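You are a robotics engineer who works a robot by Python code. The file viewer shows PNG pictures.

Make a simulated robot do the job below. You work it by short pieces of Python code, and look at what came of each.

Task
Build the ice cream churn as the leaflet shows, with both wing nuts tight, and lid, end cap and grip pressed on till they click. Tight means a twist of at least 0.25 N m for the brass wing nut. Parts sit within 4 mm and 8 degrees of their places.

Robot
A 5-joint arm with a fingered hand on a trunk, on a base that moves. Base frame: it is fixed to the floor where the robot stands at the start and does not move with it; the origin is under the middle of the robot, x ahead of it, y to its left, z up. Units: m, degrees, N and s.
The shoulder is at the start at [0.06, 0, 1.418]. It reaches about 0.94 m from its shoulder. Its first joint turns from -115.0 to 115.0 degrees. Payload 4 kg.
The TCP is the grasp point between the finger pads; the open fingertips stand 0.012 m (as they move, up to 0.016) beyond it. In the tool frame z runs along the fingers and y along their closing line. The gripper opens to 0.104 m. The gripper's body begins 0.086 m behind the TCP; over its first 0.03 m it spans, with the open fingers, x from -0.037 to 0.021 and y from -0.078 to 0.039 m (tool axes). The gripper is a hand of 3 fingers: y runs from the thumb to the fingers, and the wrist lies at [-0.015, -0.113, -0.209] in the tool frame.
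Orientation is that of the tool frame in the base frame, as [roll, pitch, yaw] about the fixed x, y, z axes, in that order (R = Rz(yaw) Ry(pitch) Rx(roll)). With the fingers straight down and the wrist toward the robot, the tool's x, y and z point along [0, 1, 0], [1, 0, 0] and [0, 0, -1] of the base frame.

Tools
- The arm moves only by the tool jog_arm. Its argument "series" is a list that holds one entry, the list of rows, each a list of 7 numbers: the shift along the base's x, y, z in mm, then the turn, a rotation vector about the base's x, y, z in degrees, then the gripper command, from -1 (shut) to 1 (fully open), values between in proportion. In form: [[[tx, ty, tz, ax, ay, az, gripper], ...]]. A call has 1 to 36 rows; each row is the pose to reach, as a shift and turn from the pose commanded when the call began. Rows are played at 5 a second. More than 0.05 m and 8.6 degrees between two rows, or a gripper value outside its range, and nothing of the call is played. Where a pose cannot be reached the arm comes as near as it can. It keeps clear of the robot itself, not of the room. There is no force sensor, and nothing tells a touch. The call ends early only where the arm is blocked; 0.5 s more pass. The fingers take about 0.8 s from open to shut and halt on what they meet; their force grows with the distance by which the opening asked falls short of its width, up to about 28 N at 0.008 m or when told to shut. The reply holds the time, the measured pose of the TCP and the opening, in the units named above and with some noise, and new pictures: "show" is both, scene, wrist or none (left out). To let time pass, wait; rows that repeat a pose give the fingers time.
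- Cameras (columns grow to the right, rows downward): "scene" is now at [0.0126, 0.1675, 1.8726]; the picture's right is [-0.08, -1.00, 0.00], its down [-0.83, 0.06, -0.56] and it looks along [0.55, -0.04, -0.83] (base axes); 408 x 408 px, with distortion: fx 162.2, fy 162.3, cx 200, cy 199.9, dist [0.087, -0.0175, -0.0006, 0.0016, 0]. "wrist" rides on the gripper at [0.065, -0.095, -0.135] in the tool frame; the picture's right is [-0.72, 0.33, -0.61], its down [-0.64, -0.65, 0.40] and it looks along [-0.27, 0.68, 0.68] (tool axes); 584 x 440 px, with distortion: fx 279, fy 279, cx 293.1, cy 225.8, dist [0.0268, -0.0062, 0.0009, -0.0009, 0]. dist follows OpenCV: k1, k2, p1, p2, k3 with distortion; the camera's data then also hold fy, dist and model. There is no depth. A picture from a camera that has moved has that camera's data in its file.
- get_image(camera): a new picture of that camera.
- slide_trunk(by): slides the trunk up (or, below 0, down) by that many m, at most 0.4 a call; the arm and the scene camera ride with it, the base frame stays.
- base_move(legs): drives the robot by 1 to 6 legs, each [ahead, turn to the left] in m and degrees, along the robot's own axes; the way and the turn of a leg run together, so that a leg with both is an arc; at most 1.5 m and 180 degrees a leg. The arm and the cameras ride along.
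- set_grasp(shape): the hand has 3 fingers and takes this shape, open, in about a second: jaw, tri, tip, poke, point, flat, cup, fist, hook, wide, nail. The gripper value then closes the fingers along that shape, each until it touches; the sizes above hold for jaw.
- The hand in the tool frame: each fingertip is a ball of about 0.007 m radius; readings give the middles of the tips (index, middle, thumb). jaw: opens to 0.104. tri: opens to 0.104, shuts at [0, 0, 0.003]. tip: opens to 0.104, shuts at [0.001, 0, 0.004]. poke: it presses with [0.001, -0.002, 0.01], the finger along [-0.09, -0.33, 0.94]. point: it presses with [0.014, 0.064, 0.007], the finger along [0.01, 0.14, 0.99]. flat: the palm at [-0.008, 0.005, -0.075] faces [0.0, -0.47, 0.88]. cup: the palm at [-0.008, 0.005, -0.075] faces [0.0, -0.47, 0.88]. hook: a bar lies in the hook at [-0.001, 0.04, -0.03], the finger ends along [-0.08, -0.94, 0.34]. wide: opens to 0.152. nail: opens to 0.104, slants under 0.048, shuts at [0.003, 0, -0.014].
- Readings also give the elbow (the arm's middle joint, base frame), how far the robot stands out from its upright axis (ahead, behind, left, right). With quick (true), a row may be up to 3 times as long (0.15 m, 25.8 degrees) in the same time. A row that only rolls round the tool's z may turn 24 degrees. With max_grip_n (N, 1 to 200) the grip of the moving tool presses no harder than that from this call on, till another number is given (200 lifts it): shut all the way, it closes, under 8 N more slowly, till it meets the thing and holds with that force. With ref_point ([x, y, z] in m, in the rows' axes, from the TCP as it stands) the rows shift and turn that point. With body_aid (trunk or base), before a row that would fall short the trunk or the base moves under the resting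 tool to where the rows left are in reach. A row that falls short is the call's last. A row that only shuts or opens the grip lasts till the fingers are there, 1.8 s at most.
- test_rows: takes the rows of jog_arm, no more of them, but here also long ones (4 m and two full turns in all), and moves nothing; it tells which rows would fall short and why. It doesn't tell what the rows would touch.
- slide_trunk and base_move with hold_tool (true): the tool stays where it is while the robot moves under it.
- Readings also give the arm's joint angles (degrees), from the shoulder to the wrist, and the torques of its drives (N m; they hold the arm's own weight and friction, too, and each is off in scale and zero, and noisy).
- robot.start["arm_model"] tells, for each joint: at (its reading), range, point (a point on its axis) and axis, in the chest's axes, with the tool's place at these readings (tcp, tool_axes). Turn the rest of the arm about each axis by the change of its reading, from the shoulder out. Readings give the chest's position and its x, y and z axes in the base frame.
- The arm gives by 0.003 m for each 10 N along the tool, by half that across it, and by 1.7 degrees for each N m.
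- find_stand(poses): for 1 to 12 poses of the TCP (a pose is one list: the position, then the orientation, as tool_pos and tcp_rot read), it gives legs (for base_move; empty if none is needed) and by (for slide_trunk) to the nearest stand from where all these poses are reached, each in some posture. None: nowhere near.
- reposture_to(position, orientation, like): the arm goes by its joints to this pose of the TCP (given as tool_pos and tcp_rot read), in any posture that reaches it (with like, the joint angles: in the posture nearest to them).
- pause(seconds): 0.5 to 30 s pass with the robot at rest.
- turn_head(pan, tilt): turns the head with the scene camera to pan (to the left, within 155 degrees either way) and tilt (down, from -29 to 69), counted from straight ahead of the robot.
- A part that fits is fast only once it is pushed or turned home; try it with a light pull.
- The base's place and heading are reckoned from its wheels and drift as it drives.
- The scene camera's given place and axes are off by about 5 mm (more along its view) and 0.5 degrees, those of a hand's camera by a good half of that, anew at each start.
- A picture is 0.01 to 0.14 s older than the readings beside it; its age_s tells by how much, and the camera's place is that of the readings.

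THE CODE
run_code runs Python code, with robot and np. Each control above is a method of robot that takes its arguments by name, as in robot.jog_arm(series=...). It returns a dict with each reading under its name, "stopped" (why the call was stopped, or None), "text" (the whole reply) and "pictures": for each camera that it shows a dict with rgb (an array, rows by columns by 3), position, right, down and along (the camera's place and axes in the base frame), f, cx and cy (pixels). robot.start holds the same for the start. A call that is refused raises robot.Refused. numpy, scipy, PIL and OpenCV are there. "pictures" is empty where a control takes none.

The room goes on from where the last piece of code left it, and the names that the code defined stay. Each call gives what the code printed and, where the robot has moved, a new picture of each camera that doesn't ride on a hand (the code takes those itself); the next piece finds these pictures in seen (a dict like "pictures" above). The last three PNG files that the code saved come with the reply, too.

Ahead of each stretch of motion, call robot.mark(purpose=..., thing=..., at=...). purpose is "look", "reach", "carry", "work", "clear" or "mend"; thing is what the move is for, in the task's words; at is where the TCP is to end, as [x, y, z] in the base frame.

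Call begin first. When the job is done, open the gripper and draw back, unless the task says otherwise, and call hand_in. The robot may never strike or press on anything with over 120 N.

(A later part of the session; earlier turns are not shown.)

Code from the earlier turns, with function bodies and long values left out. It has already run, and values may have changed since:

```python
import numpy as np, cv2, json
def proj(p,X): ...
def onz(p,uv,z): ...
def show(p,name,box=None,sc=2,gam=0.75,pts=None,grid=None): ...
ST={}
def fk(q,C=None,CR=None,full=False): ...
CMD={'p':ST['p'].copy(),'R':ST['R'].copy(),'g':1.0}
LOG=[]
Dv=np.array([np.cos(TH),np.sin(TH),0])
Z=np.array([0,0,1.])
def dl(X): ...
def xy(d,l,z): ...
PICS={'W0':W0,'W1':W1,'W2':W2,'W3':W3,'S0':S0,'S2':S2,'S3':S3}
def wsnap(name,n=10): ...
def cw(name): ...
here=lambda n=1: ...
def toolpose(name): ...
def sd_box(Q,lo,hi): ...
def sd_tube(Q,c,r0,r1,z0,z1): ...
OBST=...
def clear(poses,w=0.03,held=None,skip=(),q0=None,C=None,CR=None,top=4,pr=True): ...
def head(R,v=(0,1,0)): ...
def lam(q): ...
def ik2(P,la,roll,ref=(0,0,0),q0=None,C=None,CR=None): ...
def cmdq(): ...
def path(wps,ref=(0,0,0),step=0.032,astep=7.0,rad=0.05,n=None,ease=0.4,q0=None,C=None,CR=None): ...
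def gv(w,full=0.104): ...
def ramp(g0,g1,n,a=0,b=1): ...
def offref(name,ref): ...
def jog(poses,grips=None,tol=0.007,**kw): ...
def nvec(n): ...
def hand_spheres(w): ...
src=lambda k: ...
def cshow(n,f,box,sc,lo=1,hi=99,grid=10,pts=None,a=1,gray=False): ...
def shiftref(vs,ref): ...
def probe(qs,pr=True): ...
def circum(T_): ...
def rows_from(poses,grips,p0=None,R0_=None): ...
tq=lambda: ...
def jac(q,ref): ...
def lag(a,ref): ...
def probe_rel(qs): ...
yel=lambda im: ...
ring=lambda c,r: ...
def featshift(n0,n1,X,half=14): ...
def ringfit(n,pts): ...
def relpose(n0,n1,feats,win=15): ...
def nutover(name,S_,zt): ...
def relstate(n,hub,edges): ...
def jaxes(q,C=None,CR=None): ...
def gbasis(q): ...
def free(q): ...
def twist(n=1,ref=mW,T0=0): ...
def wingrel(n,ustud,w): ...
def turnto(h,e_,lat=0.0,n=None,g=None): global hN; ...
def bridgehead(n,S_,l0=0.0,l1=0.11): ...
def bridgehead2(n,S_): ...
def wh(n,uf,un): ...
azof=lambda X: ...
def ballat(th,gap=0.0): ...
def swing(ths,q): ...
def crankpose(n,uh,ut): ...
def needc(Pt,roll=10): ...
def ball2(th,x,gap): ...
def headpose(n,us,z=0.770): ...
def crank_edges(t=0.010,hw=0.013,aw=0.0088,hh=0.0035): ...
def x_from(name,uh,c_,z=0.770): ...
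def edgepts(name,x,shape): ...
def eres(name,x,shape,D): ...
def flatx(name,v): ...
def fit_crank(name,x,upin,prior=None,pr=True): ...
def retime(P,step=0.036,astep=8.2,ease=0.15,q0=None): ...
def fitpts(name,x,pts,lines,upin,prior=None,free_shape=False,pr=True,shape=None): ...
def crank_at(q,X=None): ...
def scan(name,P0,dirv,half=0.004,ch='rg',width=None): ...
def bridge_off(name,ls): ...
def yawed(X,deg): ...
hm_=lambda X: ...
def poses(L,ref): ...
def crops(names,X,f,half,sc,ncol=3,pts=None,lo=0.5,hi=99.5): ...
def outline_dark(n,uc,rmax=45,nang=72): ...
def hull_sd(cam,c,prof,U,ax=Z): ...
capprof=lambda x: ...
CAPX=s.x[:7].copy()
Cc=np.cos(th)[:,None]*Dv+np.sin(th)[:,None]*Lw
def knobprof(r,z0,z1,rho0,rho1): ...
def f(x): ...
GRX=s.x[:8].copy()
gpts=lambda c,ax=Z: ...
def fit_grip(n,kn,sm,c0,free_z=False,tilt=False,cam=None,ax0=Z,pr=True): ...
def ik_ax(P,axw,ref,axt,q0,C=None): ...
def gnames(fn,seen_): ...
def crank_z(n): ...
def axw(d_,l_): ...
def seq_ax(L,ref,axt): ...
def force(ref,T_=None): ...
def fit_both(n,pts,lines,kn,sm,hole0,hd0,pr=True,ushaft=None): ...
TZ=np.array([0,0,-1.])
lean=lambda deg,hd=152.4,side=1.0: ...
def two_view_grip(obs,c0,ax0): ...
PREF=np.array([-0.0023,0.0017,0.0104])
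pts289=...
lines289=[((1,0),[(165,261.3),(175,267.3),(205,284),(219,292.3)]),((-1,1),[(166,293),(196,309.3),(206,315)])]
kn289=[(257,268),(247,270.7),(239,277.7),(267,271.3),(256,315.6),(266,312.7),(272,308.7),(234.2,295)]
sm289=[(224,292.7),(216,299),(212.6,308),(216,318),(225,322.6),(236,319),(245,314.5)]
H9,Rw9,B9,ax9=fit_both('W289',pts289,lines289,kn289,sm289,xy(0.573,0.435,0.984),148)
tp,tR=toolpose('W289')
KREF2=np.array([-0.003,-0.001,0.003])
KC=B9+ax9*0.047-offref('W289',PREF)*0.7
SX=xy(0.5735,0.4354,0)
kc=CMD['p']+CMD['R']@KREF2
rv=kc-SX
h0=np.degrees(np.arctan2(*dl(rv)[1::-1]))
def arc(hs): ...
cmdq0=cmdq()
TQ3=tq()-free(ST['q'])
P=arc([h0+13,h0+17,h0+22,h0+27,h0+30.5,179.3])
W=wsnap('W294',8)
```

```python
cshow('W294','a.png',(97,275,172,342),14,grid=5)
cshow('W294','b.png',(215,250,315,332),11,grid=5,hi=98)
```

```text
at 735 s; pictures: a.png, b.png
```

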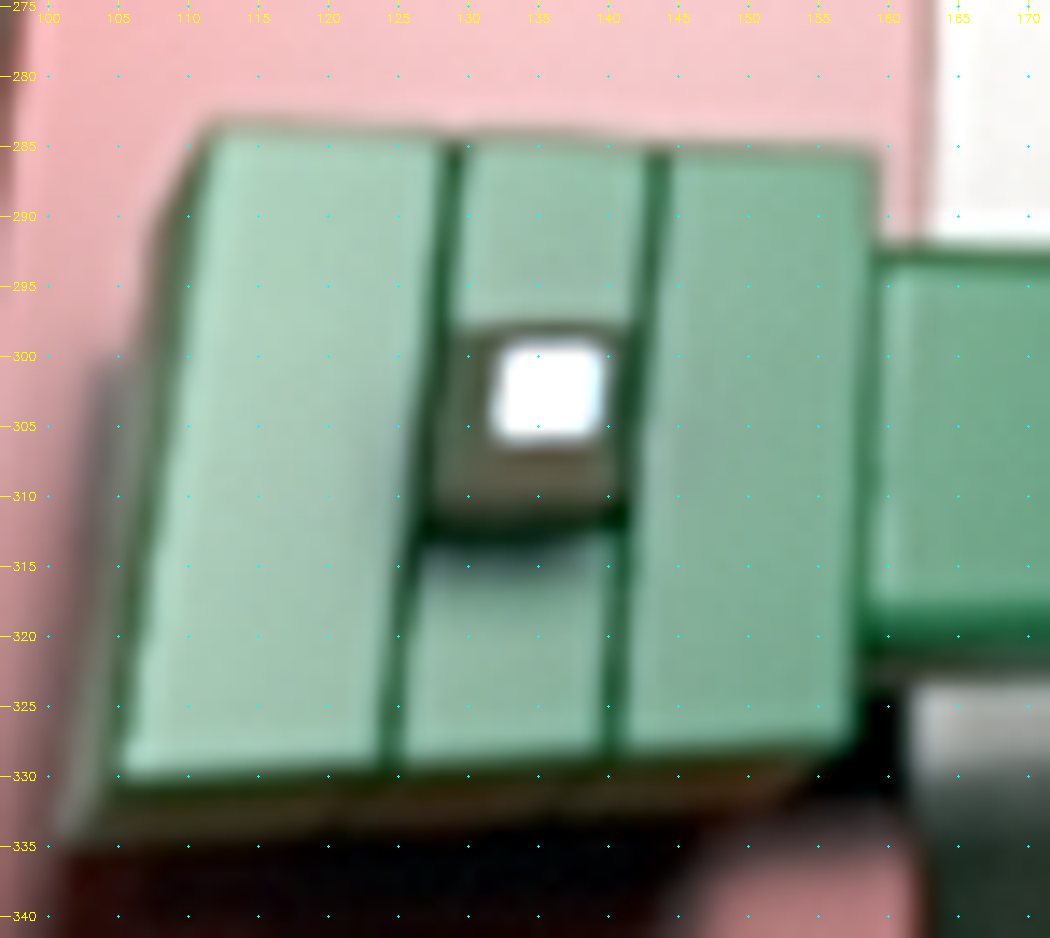

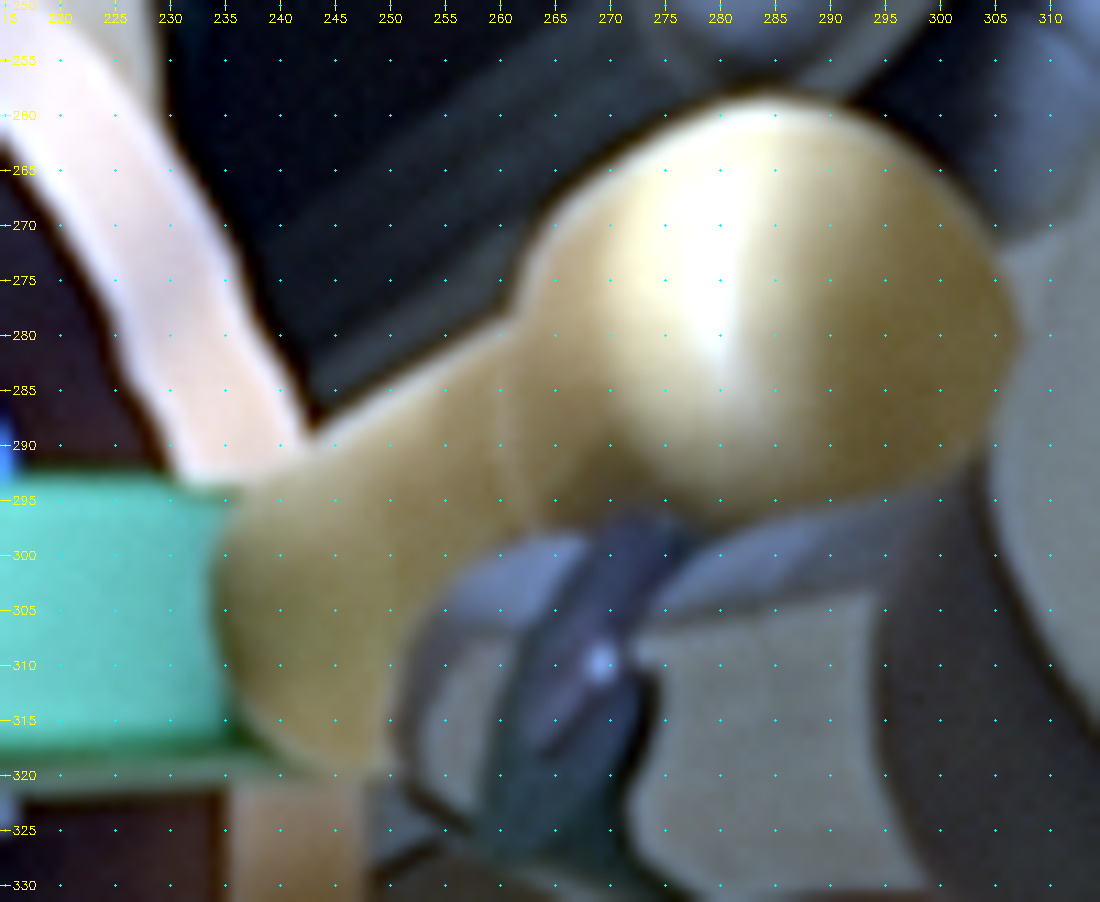

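```python
pts294=[((-1,1,0,'h','h'),(111.3,282.8)),((1,1,0,'h','h'),(159.4,285.1)),((-1,-1,0,'h','h'),(104.3,330.6)),((1,-1,0,'h','h'),(158,328)),((-1,-1,1,'h','h'),(100,335.3)),((1,-1,1,'h','h'),(151.5,332.5)),((-1,1,1,'h','h'),(107.7,290)),
((-1,1,0,'k','h'),(129,283.7)),((-1,-1,0,'k','h'),(124.3,329.7)),((1,1,0,'k','h'),(143.7,284.4)),((1,-1,0,'k','h'),(140.3,328.8)),((1,-1,0,'k','k'),(141.2,312.7)),((-1,-1,0,'k','k'),(126,313))]
lines294=[((1,0),[(161,292),(171,292.2),(218,292.5),(230,293)]),((-1,1),[(163,323.3),(171,323),(220,321.6),(238,321)])]
kn294=[(284,258),(274,261),(264,269.3),(296,261.7),(303.5,269.5),(307.4,280),(260,288)];sm294=[(256,280.5),(245,287.3),(236.5,294.5),(233.4,303),(236,313),(244,319.7)]
H4,Rw4,B4,ax4=fit_both('W294',pts294,lines294,kn294,sm294,xy(0.573,0.435,0.984),177)
p=cw('W294');SHT=onz(p,(135.8,302.4),0.994);print('shaft top',dl(SHT),dl(offref('W294',KREF2)))
X_=[onz(p,u,0.994) for u in[(132.6,298.9),(139.8,298.9),(131.7,306),(139.2,305.9)]];print('shaft heading',np.degrees(np.arctan2(*dl(X_[1]-X_[0]+X_[3]-X_[2])[1::-1]))%360,np.degrees(np.arctan2(*dl(X_[2]-X_[0]+X_[3]-X_[1])[1::-1]))+90)
o=bridge_off('W294',[-0.095,-0.085,-0.07,-0.05,0.04,0.05,0.06]);print(o.mean(1).round(1))
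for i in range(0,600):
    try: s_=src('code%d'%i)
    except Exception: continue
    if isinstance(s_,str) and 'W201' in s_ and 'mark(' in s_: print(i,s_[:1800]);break
for n in['W201','W202','W203','W204','W205','W206']: W=PICS[n];print(n,dl(W['tp']),W['q'],round(lam(W['q']),1),W['C'][2],W['tips'].round(3).tolist())
```

```text
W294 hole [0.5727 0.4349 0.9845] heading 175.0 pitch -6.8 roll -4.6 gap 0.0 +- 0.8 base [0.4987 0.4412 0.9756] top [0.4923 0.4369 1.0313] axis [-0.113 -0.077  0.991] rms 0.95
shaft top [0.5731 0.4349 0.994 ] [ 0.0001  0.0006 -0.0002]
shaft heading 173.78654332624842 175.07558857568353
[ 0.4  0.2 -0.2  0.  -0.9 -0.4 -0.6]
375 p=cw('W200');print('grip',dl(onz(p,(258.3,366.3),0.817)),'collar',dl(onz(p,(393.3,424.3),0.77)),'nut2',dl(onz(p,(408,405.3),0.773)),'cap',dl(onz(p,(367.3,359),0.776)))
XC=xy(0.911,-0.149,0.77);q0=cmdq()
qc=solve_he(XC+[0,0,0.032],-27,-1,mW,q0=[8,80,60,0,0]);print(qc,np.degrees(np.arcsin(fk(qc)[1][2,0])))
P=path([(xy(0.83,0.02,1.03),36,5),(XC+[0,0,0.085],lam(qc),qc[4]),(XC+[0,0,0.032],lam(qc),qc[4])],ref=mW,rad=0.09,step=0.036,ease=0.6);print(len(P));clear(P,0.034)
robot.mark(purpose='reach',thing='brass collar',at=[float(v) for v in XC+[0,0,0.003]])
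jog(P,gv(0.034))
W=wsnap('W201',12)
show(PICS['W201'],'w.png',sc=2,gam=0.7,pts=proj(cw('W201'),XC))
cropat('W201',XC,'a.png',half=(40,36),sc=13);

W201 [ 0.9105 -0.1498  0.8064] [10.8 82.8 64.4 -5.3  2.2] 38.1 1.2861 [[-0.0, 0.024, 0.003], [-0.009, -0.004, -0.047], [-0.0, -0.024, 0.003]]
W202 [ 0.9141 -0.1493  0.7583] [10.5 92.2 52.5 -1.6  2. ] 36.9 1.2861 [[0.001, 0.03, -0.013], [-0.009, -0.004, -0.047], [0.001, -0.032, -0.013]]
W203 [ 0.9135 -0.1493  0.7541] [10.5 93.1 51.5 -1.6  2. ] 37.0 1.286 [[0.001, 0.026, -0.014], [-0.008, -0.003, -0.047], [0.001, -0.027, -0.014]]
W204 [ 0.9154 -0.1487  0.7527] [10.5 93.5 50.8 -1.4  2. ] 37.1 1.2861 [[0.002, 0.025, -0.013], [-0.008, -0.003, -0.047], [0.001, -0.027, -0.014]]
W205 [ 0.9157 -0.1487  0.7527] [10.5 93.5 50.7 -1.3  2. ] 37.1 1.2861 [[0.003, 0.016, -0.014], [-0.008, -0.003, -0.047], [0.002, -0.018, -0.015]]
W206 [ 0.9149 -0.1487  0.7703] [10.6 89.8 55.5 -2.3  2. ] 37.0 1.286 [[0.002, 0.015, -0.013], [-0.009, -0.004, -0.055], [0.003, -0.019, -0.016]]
at 735 s; pictures: none, as the robot has not moved
```

```python
for n in PICS:
    W=PICS[n]
    if n.startswith('W') and 'tp' in W and W.get('station')==1 and dl(W['tp'])[0]>0.94:
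        S_=hand_spheres(float(W['tips'][0,1]-W['tips'][2,1]-0.014));ext=(dl(S_[:,:3]@W['tR'].T+W['tp'])[:,0]+S_[:,3]).max()
        print(n,dl(W['tp']).round(3),W['q'],round(lam(W['q']),1),round(W['C'][2],3),'head %.0f'%head(W['tR']),'w %.3f'%(W['tips'][0,1]-W['tips'][2,1]-0.014),'ext %.3f'%ext)
show(PICS['W256'],'a.png',sc=2,gam=0.7,pts=proj(cw('W256'),[xy(d_,l_,z_) for d_,z_ in((1.01,0.76),(1.02,0.76),(1.03,0.76)) for l_ in np.arange(-0.15,0.1,0.02)]))
show(PICS['W255'],'b.png',sc=2,gam=0.7,pts=proj(cw('W255'),[xy(d_,l_,z_) for d_,z_ in((1.01,0.76),(1.02,0.76),(1.03,0.76)) for l_ in np.arange(-0.15,0.1,0.02)]))
```

```text
W13 [0.954 0.145 0.968] [ 5.9 73.7 69.3 -0.4 -8.6] 37.4 1.378 head -0 w 0.040 ext 1.007
W14 [0.954 0.146 0.919] [ 5.9 81.  63.4 -2.  -8.6] 37.6 1.378 head -0 w 0.009 ext 0.998
W42 [0.959 0.296 0.958] [ -5.3  85.7  63.3 -13.2  15.8] 44.2 1.443 head -8 w 0.026 ext 1.004
W43 [0.97  0.299 0.914] [-5.3 95.1 50.7 -9.8 15.8] 44.0 1.443 head -8 w 0.010 ext 1.010
W176 [0.959 0.456 0.897] [-19.   94.8  38.3   9.1  -8.9] 37.8 1.387 head 25 w 0.027 ext 1.008
W177 [0.96  0.457 0.796] [-18.9  94.8  38.5   8.8  -8.8] 37.9 1.286 head 25 w 0.027 ext 1.009
W178 [0.965 0.459 0.773] [-19.  103.3  24.6  14.3  -8.8] 37.8 1.286 head 25 w 0.027 ext 1.014
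W179 [0.965 0.46  0.773] [-19.  103.8  23.8  14.5  -8.7] 37.9 1.286 head 25 w 0.013 ext 1.010
W213 [ 0.971 -0.171  0.794] [10.5 88.6 45.9  5.2  8.4] 40.3 1.246 head -32 w 0.029 ext 1.015
W214 [ 0.972 -0.17   0.775] [10.4 92.4 41.4  5.9  8.5] 40.3 1.246 head -32 w 0.029 ext 1.016
W215 [ 0.972 -0.17   0.773] [10.5 94.2 37.1 10.4  9. ] 38.3 1.246 head -32 w 0.014 ext 1.013
W216 [ 0.971 -0.169  0.973] [10.5 94.  37.4 10.3  9. ] 38.3 1.445 head -32 w 0.014 ext 1.012
at 735 s; pictures: a.png, b.png
```

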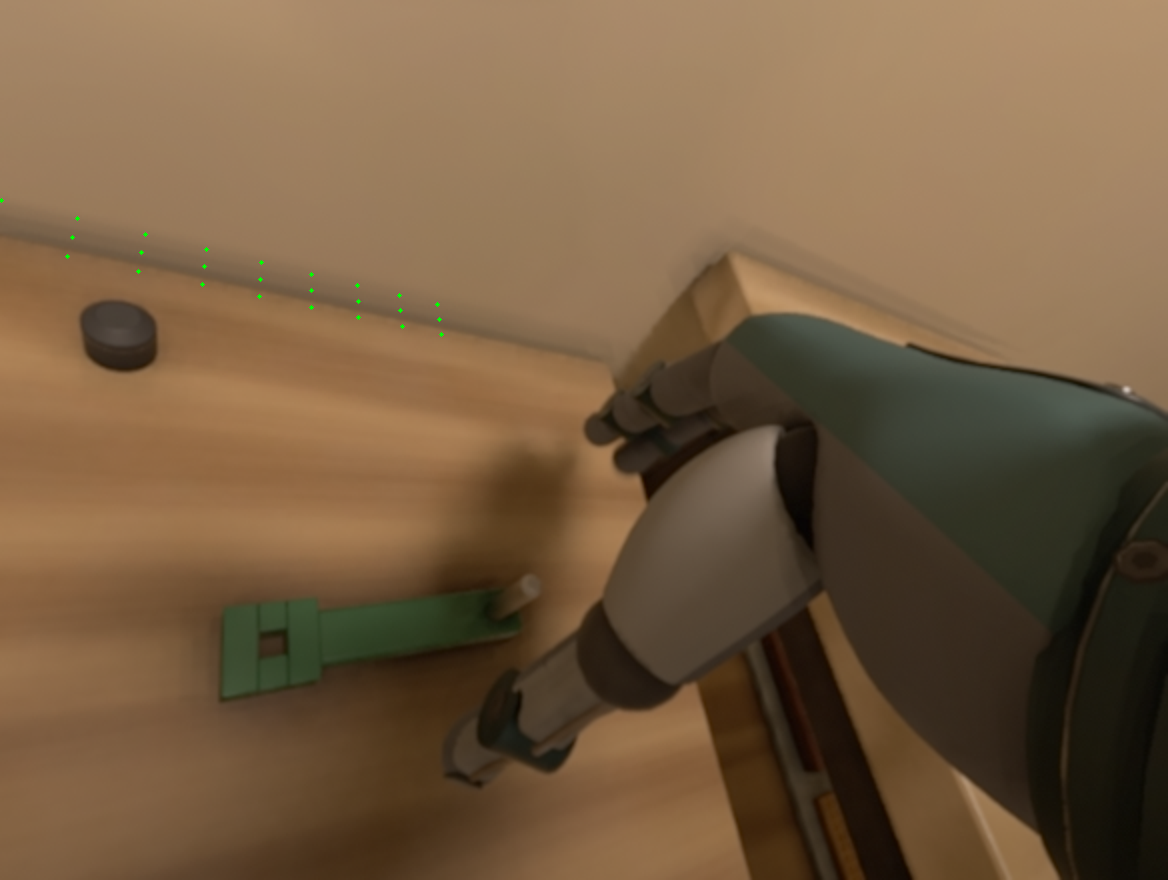

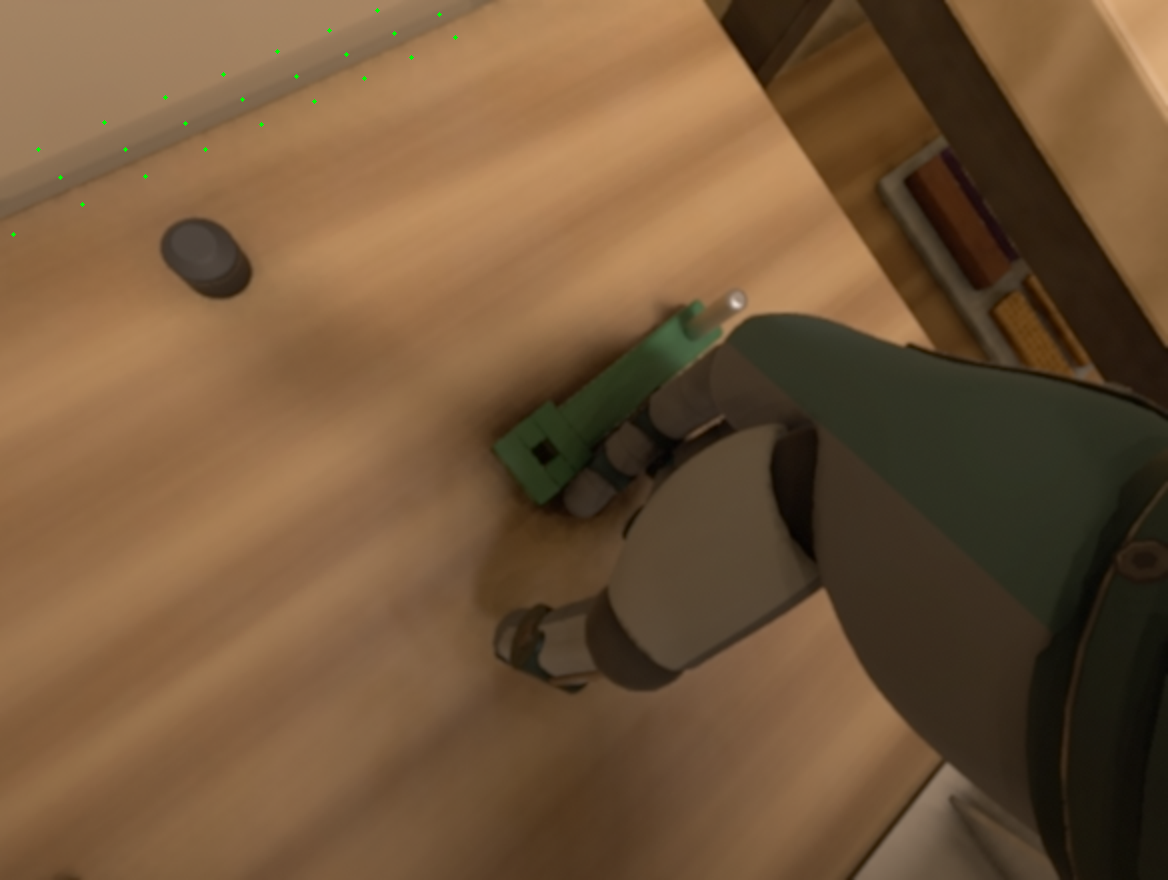

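```python
OBST['grip']=lambda Q:np.minimum(sd_tube(Q,[0.4965,0.436],0,0.012,0.975,1.02),sd_tube(Q,[0.493,0.434],0,0.016,1.013,1.033))
OBST['crank']=lambda Q:sd_box(Q,[0.487,0.421,0.962],[0.586,0.449,0.986])
OBST['wall']=lambda Q:np.minimum(1.025-Q[:,0],0.745-Q[:,1])
CREF=np.array([-0.0028,-0.001,0.0035]);CAPG=xy(0.9722,-0.0295,0.7616+0.0098)
qc,e=ik2(CAPG,39.5,0,CREF,np.array([0,95,40,0,0.]));print(qc,e,head(fk(qc)[1]));clear([fk(qc)],0.032,q0=qc,top=3)
Pa=arc([180.8,182.0]);qa=poses.q;ta=Pa[-1][0]+Pa[-1][1]@CREF
P=path([(ta+Z*0.06-Dv*0.005,-33,-168),(xy(0.60,0.39,1.12),-16,-128),(xy(0.76,0.22,1.07),8,-72),(xy(0.91,0.02,0.93),34,-14),(CAPG+Z*0.045-Dv*0.002,39.5,0)],ref=CREF,rad=0.06,step=0.04,astep=8.0,ease=0.2,q0=qa)
print(len(P));clear(P,0.044,q0=qa,top=6);clear(P[-6:],0.032,q0=path.q,top=3)
print(robot.test_rows(series=[rows_from(Pa+P,1)])['text'][:200]);print([dl(p_-Pa[-1][0]).round(3).tolist() for p_,R_ in P[:4]])
```

```text
[-0.5987 95.2185 46.7132 -1.4317  0.    ] 1.3105984130230586e-13 -13.995474495538348
clear: [('wall', 2, 0, [0.007, 0.041, -0.035]), ('table', 11, 0, [0.0, -0.028, -0.01]), ('leaflet', 79, 0, 'arm')]
40
clear: [('wall', 0, 39, [0.007, 0.044, -0.035]), ('grip', 22, 0, [0.0, -0.033, -0.01]), ('table', 55, 39, [0.0, -0.033, -0.01]), ('crank', 64, 0, [-0.012, 0.034, -0.01]), ('shaft', 79, 0, [0.0, -0.033, -0.01]), ('collar', 93, 0, [0.0, -0.033, -0.01])]
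clear: [('wall', 4, 5, [0.007, 0.041, -0.035]), ('table', 56, 5, [0.0, -0.028, -0.01]), ('leaflet', 114, 5, 'arm')]
Traceback (most recent call last):
  File "code558", line 9, in <module>
    print(robot.test_rows(series=[rows_from(Pa+P,1)])['text'][:200]);print([dl(p_-Pa[-1][0]).round(3).tolist() for p_,R_ in P[:4]])
          ~~~~~~~~~~~~~~~^^^^^^^^^^^^^^^^^^^^^^^^^^^^
Refused: the rows must be a list of 1 to 36 entries
at 735 s; pictures: none, as the robot has not moved
```

```python
Pd=path([(ta+Z*0.06-Dv*0.005,-33,-168),(xy(0.60,0.39,1.12),-16,-128),(xy(0.76,0.22,1.07),8,-72),(xy(0.91,0.02,0.93),34,-14),(CAPG+Z*0.045-Dv*0.003,39.5,0)],ref=CREF,rad=0.06,n=120,ease=0,q0=qa)
P=retime(Pd,step=0.04,astep=8.3,q0=qa);print(len(P));clear(P,0.04,q0=qa,top=6)
print([dl(p_-Pa[-1][0]).round(3).tolist() for p_,R_ in P[:4]])
PP=Pa+Pa[-1:]+P;print(len(PP))
print(robot.test_rows(series=[rows_from(PP[:36],1)])['text'][:200])
```

```text
34
clear: [('wall', 2, 33, [0.007, 0.043, -0.035]), ('grip', 20, 0, [0.0, -0.032, -0.01]), ('table', 56, 33, [0.0, -0.032, -0.01]), ('crank', 63, 0, [-0.012, 0.032, -0.01]), ('shaft', 79, 0, [0.0, -0.032, -0.01]), ('collar', 93, 0, [0.0, -0.032, -0.01])]
[[-0.002, 0.0, 0.02], [-0.0, -0.002, 0.054], [0.014, -0.008, 0.067], [0.03, -0.014, 0.072]]
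37
every row is in reach
fingertips at the last pose, as now bent (base frame): [[0.952, -0.267, 0.826], [0.945, -0.284, 0.826], [0.907, -0.253, 0.825]]
at 735 s; pictures: scene
```

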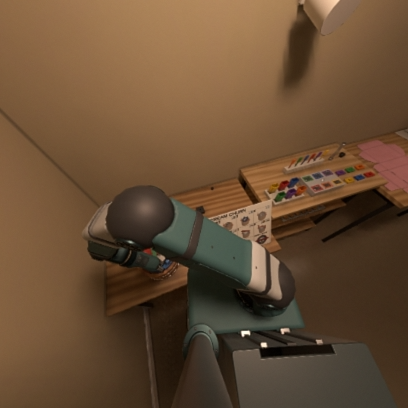

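```python
jog(Pa+Pa[-1:],[gv(0.031),gv(0.031),gv(0.044)],max_grip_n=200)
W=wsnap('W295',6)
robot.mark(purpose='reach',thing='end cap',at=fk(qc)[0].tolist())
jog(P,ramp(gv(0.044),gv(0.032),len(P),0.2,0.7))
W=wsnap('W296',10);print(W['tips'].round(4).tolist())
cshow('W295','b.png',(100,225,320,365),5)
cappts=lambda c,ax=Z:np.vstack([c+np.array(ax)*z+r*Cc for r,z in capprof(CAPX[3:7])])
show(PICS['W296'],'w.png',sc=2,gam=0.7)
crops(['W296'],xy(0.9722,-0.0295,0.77),'a.png',35,13,ncol=1,pts=cappts(xy(*CAPX[:3])))
```

```text
t 736.4 dl [0.4971 0.4307 1.0263] err [1.5 0.3 0.2] [ 0.1 -0.   0.2] w 0.0399 q [ -73.    42.7  106.9   63.9 -171.1] tq [  0.36 -14.73  -4.25   0.29  -0.05] zc 1.3031
W295 vs cmd: read [1.5 0.3 0.2] [ 0.09 -0.02  0.22] cam [-0.3  0.3 -0.4] [0.07 0.05 0.15] fk [-0.4  0.7 -0.1] [ 0.1  -0.03  0.19]
t 743.7 dl [ 0.9689 -0.0278  0.8193] err [-1.9 -0.3 -0.6] [-0.  -0.2 -0.1] w 0.03 q [-0.5 85.8 58.7 -4.2  0.1] tq [  0.76 -20.92  -6.91  -0.89  -0.06] zc 1.3035
W296 vs cmd: read [-1.9 -0.3 -0.6] [-0.   -0.23 -0.15] cam [-1.7 -0.2  0.4] [-0.12 -0.28 -0.07] fk [-2.1 -0.5  0.9] [-0.05 -0.23 -0.12]
[[0.006, 0.0236, 0.0037], [-0.0108, 0.0206, 0.0046], [0.0001, -0.0242, 0.0046]]
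at 744 s; pictures: scene, b.png, w.png, a.png
```

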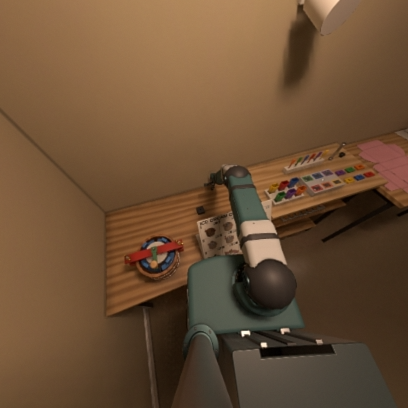

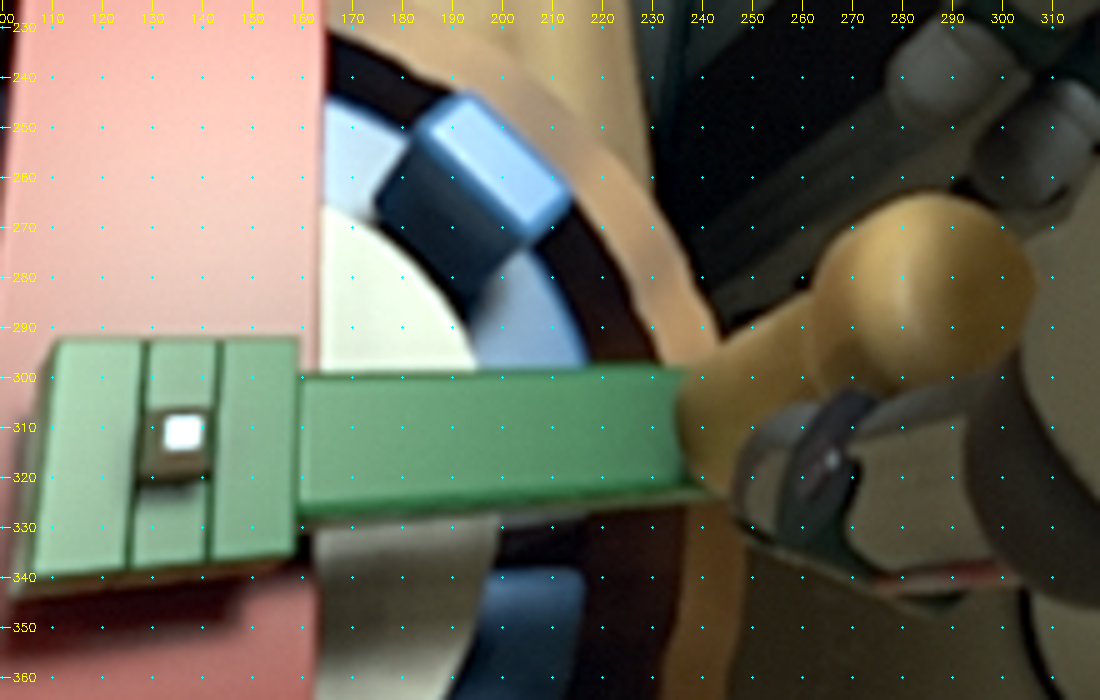

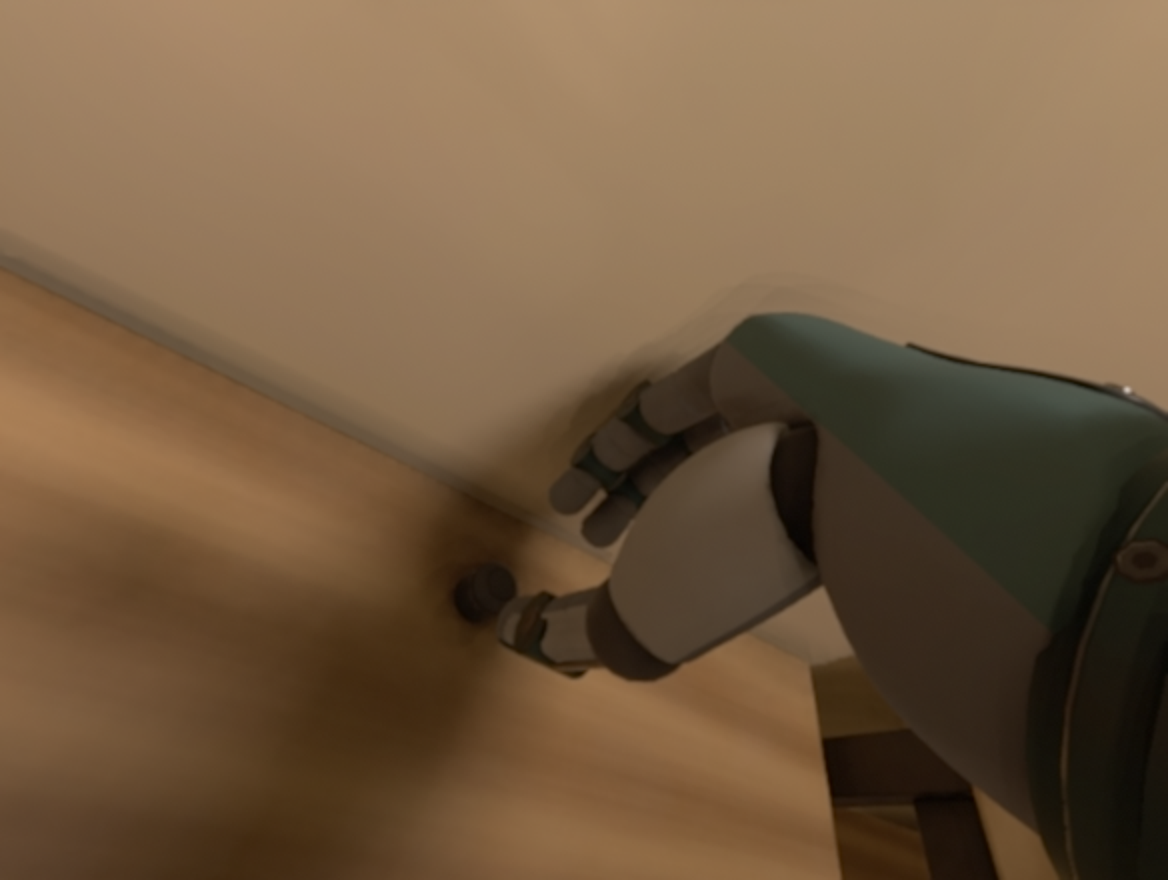

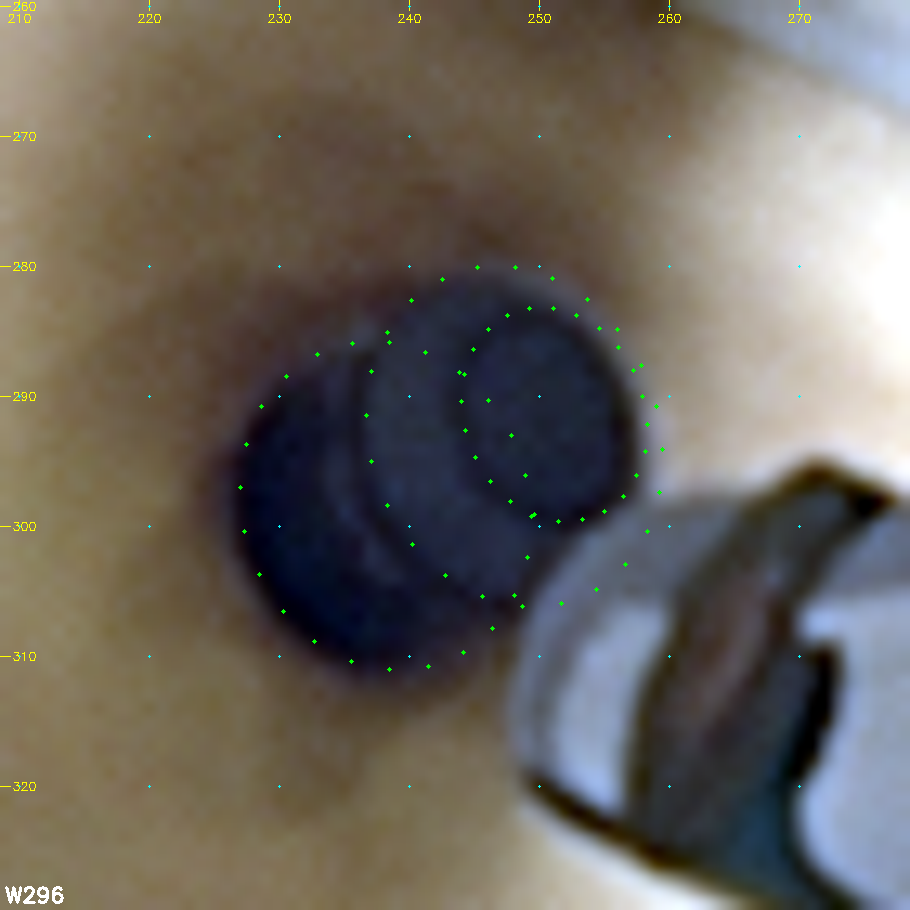

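```python
c1=onz(cw('W296'),proj(cw('W296'),xy(*CAPX[:3]))+[-0.7,0.4],CAPX[2]);print(dl(c1))
CAPG=c1+Z*0.0105-offref('W296',CREF)*[1,1,0.5]
P=path([(CAPG+Z*0.02,39.5,0),(CAPG,39.5,0)],ref=CREF,step=0.013);print(len(P))
TQ4=tq()-free(ST['q'])
jog(P,gv(0.032))
W=wsnap('W297',8);print(W['tips'].round(4).tolist(),(tq()-free(ST['q'])-TQ4).round(2))
tp,tR=toolpose('W297');print('cap base in tool',(c1-tp)@tR,'tips z',(W['tips']@tR.T+tp)[:,2])
crops(['W297'],c1+Z*0.01,'a.png',45,11,ncol=1,pts=cappts(c1))
```

```text
[ 0.9716 -0.029   0.7616]
4
t 744.9 dl [ 0.9701 -0.0276  0.7757] err [-4.9 -0.5  0.3] [-0.2 -1.4 -0.9] w 0.0298 q [-0.5 94.5 49.  -4.3  0.7] tq [ -2.68 -23.68 -10.44  -1.64  -0.08] zc 1.3025
W297 vs cmd: read [-4.9 -0.5  0.3] [-0.17 -1.36 -0.9 ] cam [-3.  -1.4  1.7] [-0.34 -1.44 -0.66] fk [-3.7 -1.6  0.9] [-0.25 -1.45 -0.84]
[[0.006, 0.0236, 0.0037], [-0.0108, 0.0206, 0.0046], [0.0001, -0.0242, 0.0046]] [-3.44 -3.01 -3.42 -0.74 -0.02]
cap base in tool [-0.0012 -0.0014  0.0155] tips z [0.7751 0.7739 0.7709]
at 745 s; pictures: scene, a.png
```

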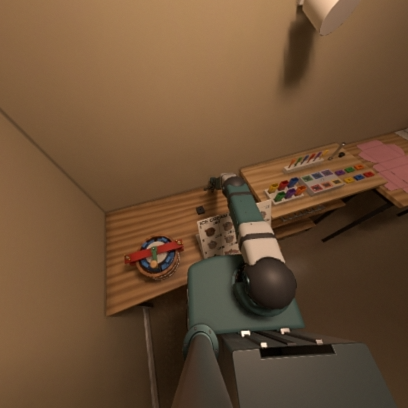

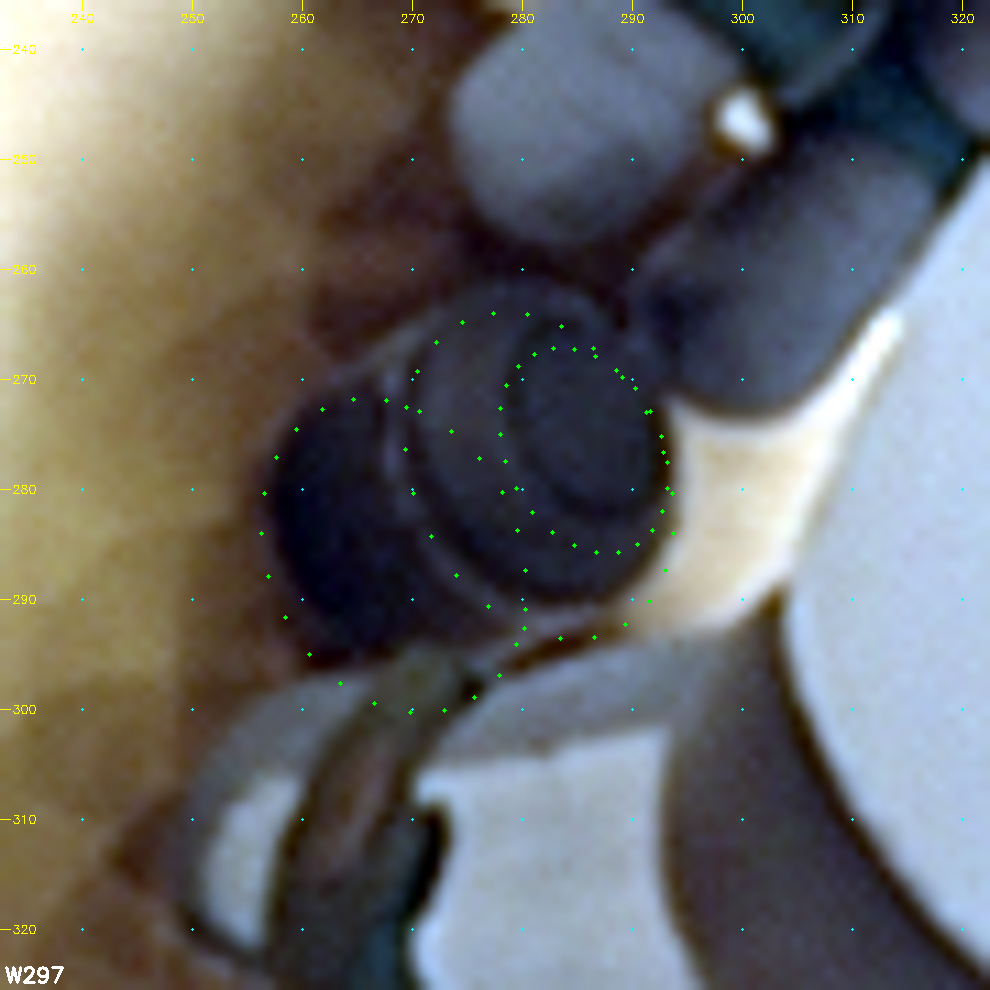

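```python
d_=tq()-free(ST['q'])-TQ4
for ref in([0.007,0.048,-0.035],[0.007,0.045,-0.06],[0,0.039,-0.09],[0,-0.024,0.011]):
    A=jac(ST['q'],np.array(ref));w=1/np.array([0.5,0.45,0.3,0.06,0.04]);F_,res_,*_=np.linalg.lstsq(A*w[:,None],d_*w,rcond=None);print(ref,dl(F_).round(1),res_.round(1))
print(LOG[-1][:900])
show(PICS['W297'],'w.png',sc=2,gam=0.7)
```

```text
[0.007, 0.048, -0.035] [ 6.6  3.2 -0.2] [20.2]
[0.007, 0.045, -0.06] [11.3  1.9 -3.4] [12.2]
[0, 0.039, -0.09] [15.5  0.2 -5.3] [6.]
[0, -0.024, 0.011] [2.2 1.  3.7] [61.8]
clock: 744.9
tool_pos: [0.9323, -0.2696, 0.7757]
tcp_rot: [176.2, -0.5, 60.8]
width: 0.0298
shape: jaw
fingertips: [[0.006, 0.0236, 0.0037], [-0.0108, 0.0206, 0.0046], [0.0001, -0.0242, 0.0046]]
joint angles: [-0.5, 94.5, 0.0, 49.0, 0.0, -4.3, 0.7]
joint torques: [-2.68, -23.68, 0.69, -10.44, 0.01, -1.64, -0.08]
elbow: [0.6029, -0.1112, 1.2403]
joints allow a turn about the tool's z of: [0.0, 0.0]
trunk travel left (down, up): [-0.814, 0.176]
robot x, y, heading: [0.2548, 0.0853, -28.9]
stands out: [0.819, 0.286, 0.326, 0.326]
chest position: [0.2551, 0.0824, 1.3025]
chest axes: [[0.8736, -0.4866, 0.002], [0.4866, 0.8736, 0.0003], [-0.0019, 0.0007, 1.0]]
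head pan, tilt: [-4.3, 56.2]
at 745 s; pictures: w.png
```

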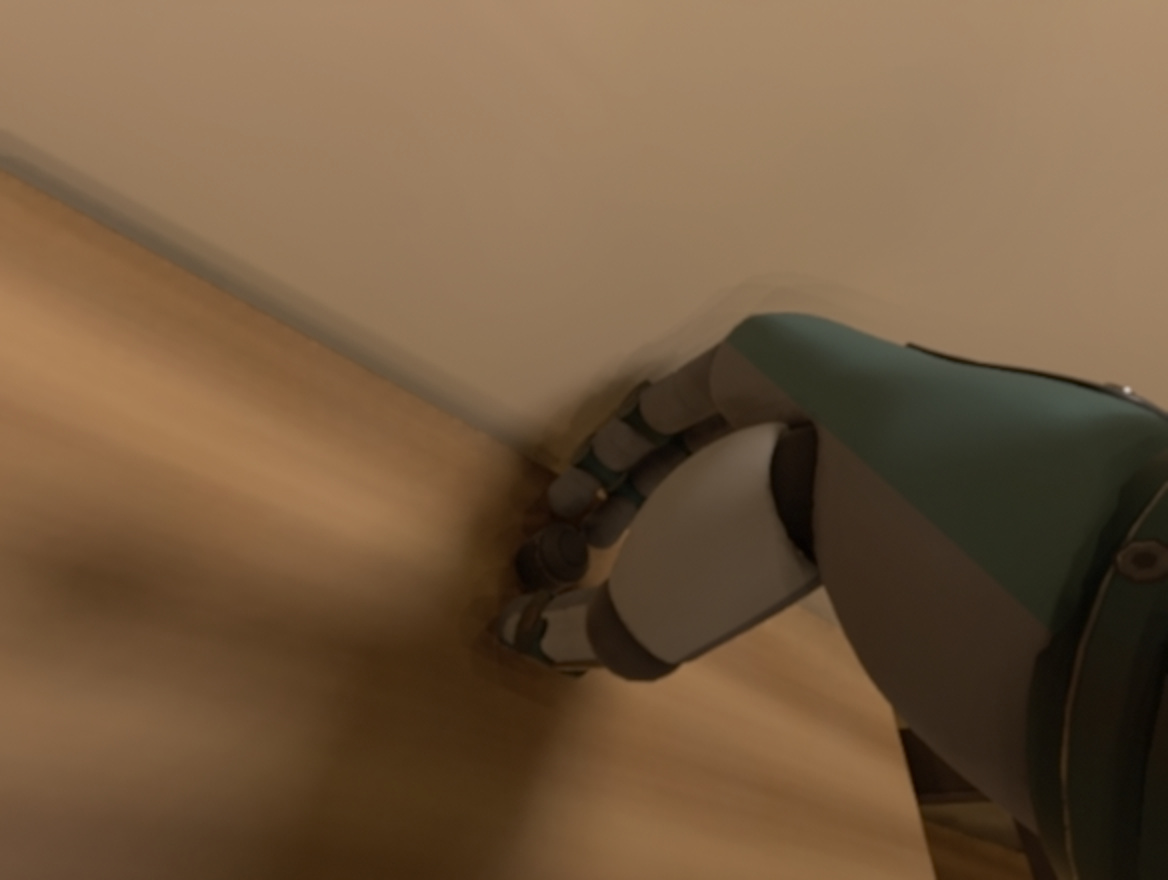

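```python
robot.mark(purpose='mend',thing='end cap',at=(CMD['p']-Dv*0.003).tolist())
cg=CMD['p']+CMD['R']@CREF
P=poses([(cg-Dv*0.002,41,0),(cg-Dv*0.003,42,0)],CREF)
jog(P,gv(0.027))
W=wsnap('W298',8);print(W['tips'].round(4).tolist(),(tq()-free(ST['q'])-TQ4).round(2))
tp,tR=toolpose('W298');print('cap base in tool',(c1-tp)@tR,'tips z',(W['tips']@tR.T+tp)[:,2])
crops(['W298'],c1+Z*0.01,'a.png',40,12,ncol=1,pts=cappts(c1))
```

```text
t 745.9 dl [ 0.9709 -0.0256  0.776 ] err [-0.6  0.4  0.5] [ 0.1 -0.  -0.3] w 0.0264 q [-0.6 94.  50.9 -7.1  0.4] tq [ -0.73 -21.62  -7.23  -0.97  -0.05] zc 1.3036
W298 vs cmd: read [-0.6  0.4  0.5] [ 0.08 -0.03 -0.32] cam [-0.5 -1.5 -0.1] [ 0.13 -0.24 -0.34] fk [-0.4 -0.5  0.8] [ 0.18 -0.2  -0.4 ]
[[0.006, 0.0205, 0.004], [-0.0108, 0.0206, 0.0046], [-0.0003, -0.0217, 0.003]] [-1.49 -1.03 -0.31 -0.06  0.01]
cap base in tool [-0.0016 -0.0008  0.0138] tips z [0.7733 0.7727 0.7704]
at 746 s; pictures: scene, a.png
```

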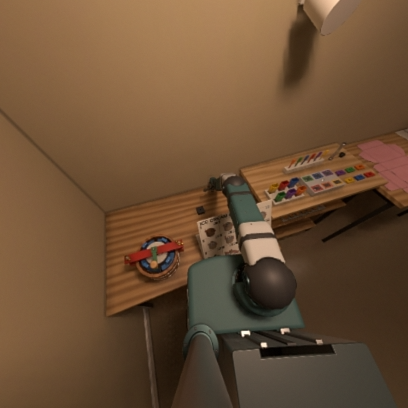

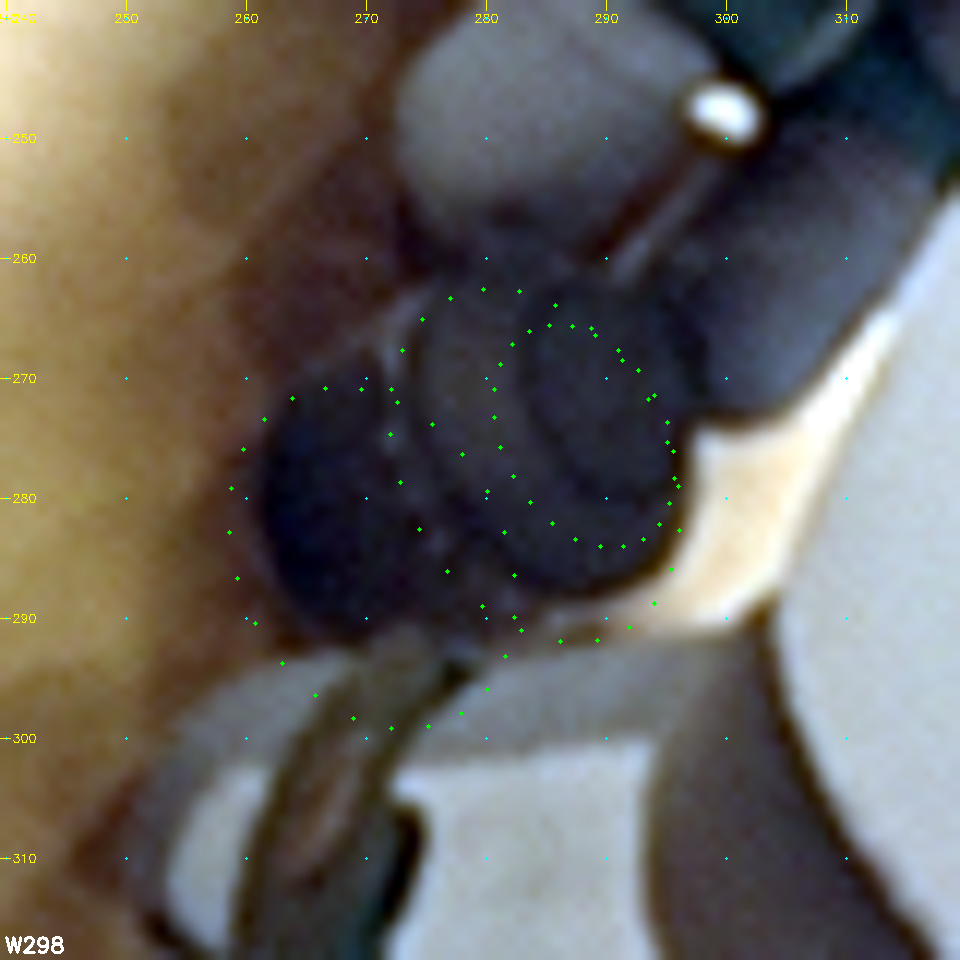

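```python
robot.mark(purpose='reach',thing='end cap',at=CMD['p'].tolist())
jog(here(1),-1.0,max_grip_n=10)
W=wsnap('W299',6);print(W['tips'].round(4).tolist(),circum(W['tips']))
cc,rr=circum(W['tips']);tp,tR=toolpose('W299');CA=tR.T@Z;zb=0.7616
CBs=np.r_[cc,0.0035];CB=CBs-CA*((tp+tR@CBs)[2]-zb);print('CB',CB,'CA',CA)
crops(['W299'],c1+Z*0.01,'a.png',32,15,ncol=1,pts=cappts(tp+tR@CB))
# plan the carry
SHc=xy(0.5722,0.4335,0.994)
q1,e=ik_ax(SHc+Z*0.025,Z,CB,CA,np.array([-61,40,140,-40,0.]));print(q1,e,lam(q1))
q2,e=ik_ax(SHc-Z*0.02,Z,CB,CA,q1);print(q2,e);print(probe([q1,q2]))
for q_ in(q1,q2): pts=fk(q_,full=True)[2];print(np.linalg.norm(pts[3]-pts[1]))
```

```text
t 747.1 dl [ 0.9716 -0.0257  0.776 ] err [0.  0.2 0.5] [ 0.1  0.1 -0.2] w 0.0139 q [-0.7 93.9 51.1 -7.   0.2] tq [  0.42 -20.26  -6.26  -0.65  -0.05] zc 1.3037
W299 vs cmd: read [0.  0.2 0.5] [ 0.13  0.06 -0.22] cam [0.3 1.1 1.3] [ 0.03 -0.11 -0.12] fk [-0.9  0.9  0.4] [ 0.15  0.05 -0.16]
[[0.0062, 0.0133, 0.0042], [-0.0122, 0.0132, 0.0038], [0.0018, -0.0139, 0.0031]] (array([-0.0029,  0.0008]), np.float64(0.015463392483848969))
CB [-0.003  -0.0002  0.0152] CA [ 0.0017  0.0905 -0.9959]
[-59.731   29.9815 142.5993 -34.7747   0.151 ] 7.475893478999603e-09 42.193879899816125
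[-59.7309  39.5665 140.0339 -41.7943   0.151 ] 7.475893700150619e-09
OK
0.29370522584333136
0.3077861353439537
at 747 s; pictures: scene, a.png
```

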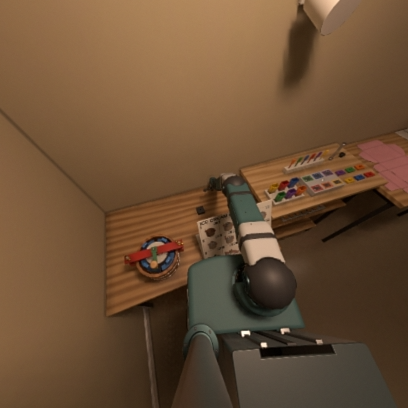

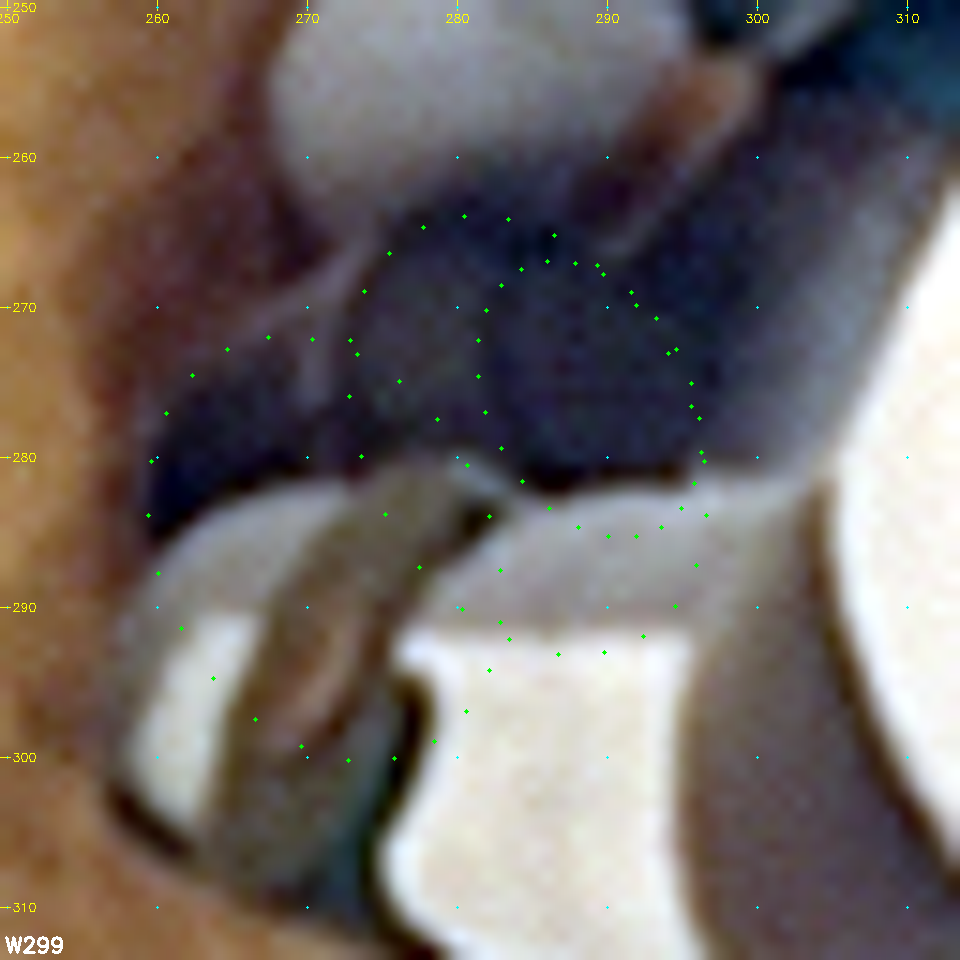

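```python
c0=CMD['p']+CMD['R']@CB
heldC=np.array([np.r_[CB+CA*0.008,0.013]])
P=path([(c0+Z*0.06-Dv*0.015,42.2,0),(xy(0.81,0.23,0.975),42.2,0),(xy(0.62,0.41,1.035),42.2,0.1),(SHc+Z*0.025,lam(q1),q1[4])],ref=CB,rad=0.08,step=0.04,astep=8);print(len(P))
cl=clear(P[1:],0.014,held=heldC,top=6);t=robot.test_rows(series=[rows_from(P,-1)])['text'];print(t[:60],[dl(p_-CMD['p']).round(3).tolist() for p_,R_ in P[:2]])
assert cl>0.008 and t.startswith('every')
robot.mark(purpose='carry',thing='end cap',at=fk(q2)[0].tolist())
jog(P,-1.0,max_grip_n=7)
W=wsnap('W300',10);print(W['tips'].round(4).tolist(),circum(W['tips']));TQ5=tq()-free(ST['q'])
tp,tR=toolpose('W300')
show(PICS['W300'],'w.png',sc=2,gam=0.7)
cshow('W300','a.png',(215,245,315,335),11,grid=5,pts=proj(cw('W300'),np.vstack([cappts(tp+tR@CB,tR@CA)[:24],SHc])))
```

```text
18
clear: [('shaft', 20, 16, [-0.003, 0.0, 0.007]), ('wall', 26, 0, [0.007, 0.035, -0.035]), ('crank', 28, 16, [-0.003, 0.0, 0.007]), ('grip', 39, 16, [0.0, -0.027, -0.023]), ('collar', 43, 16, [-0.003, 0.0, 0.007]), ('table', 45, 0, [-0.003, 0.0, 0.007])]
every row is in reach
fingertips at the last pose, as now be [[-0.006, 0.0, 0.026], [-0.016, 0.005, 0.054]]
t 751.2 dl [0.5692 0.4347 1.0339] err [-0.1 -0.1 -0.2] [-0.1 -0.1  0.3] w 0.0138 q [-59.8  29.9 142.7 -34.8  -0.1] tq [ -0.05 -10.84  -2.76  -0.7   -0.03] zc 1.3037
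W300 vs cmd: read [-0.1 -0.1 -0.2] [-0.08 -0.06  0.28] cam [ 0.3 -1.3  1. ] [-0.18 -0.16  0.38] fk [-0.6  0.2  0.2] [-0.15 -0.09  0.25]
[[0.0055, 0.0135, 0.0037], [-0.011, 0.0129, 0.0044], [0.0017, -0.0149, 0.0036]] (array([-0.0023,  0.0001]), np.float64(0.015503583473389574))
at 751 s; pictures: scene, w.png, a.png
```

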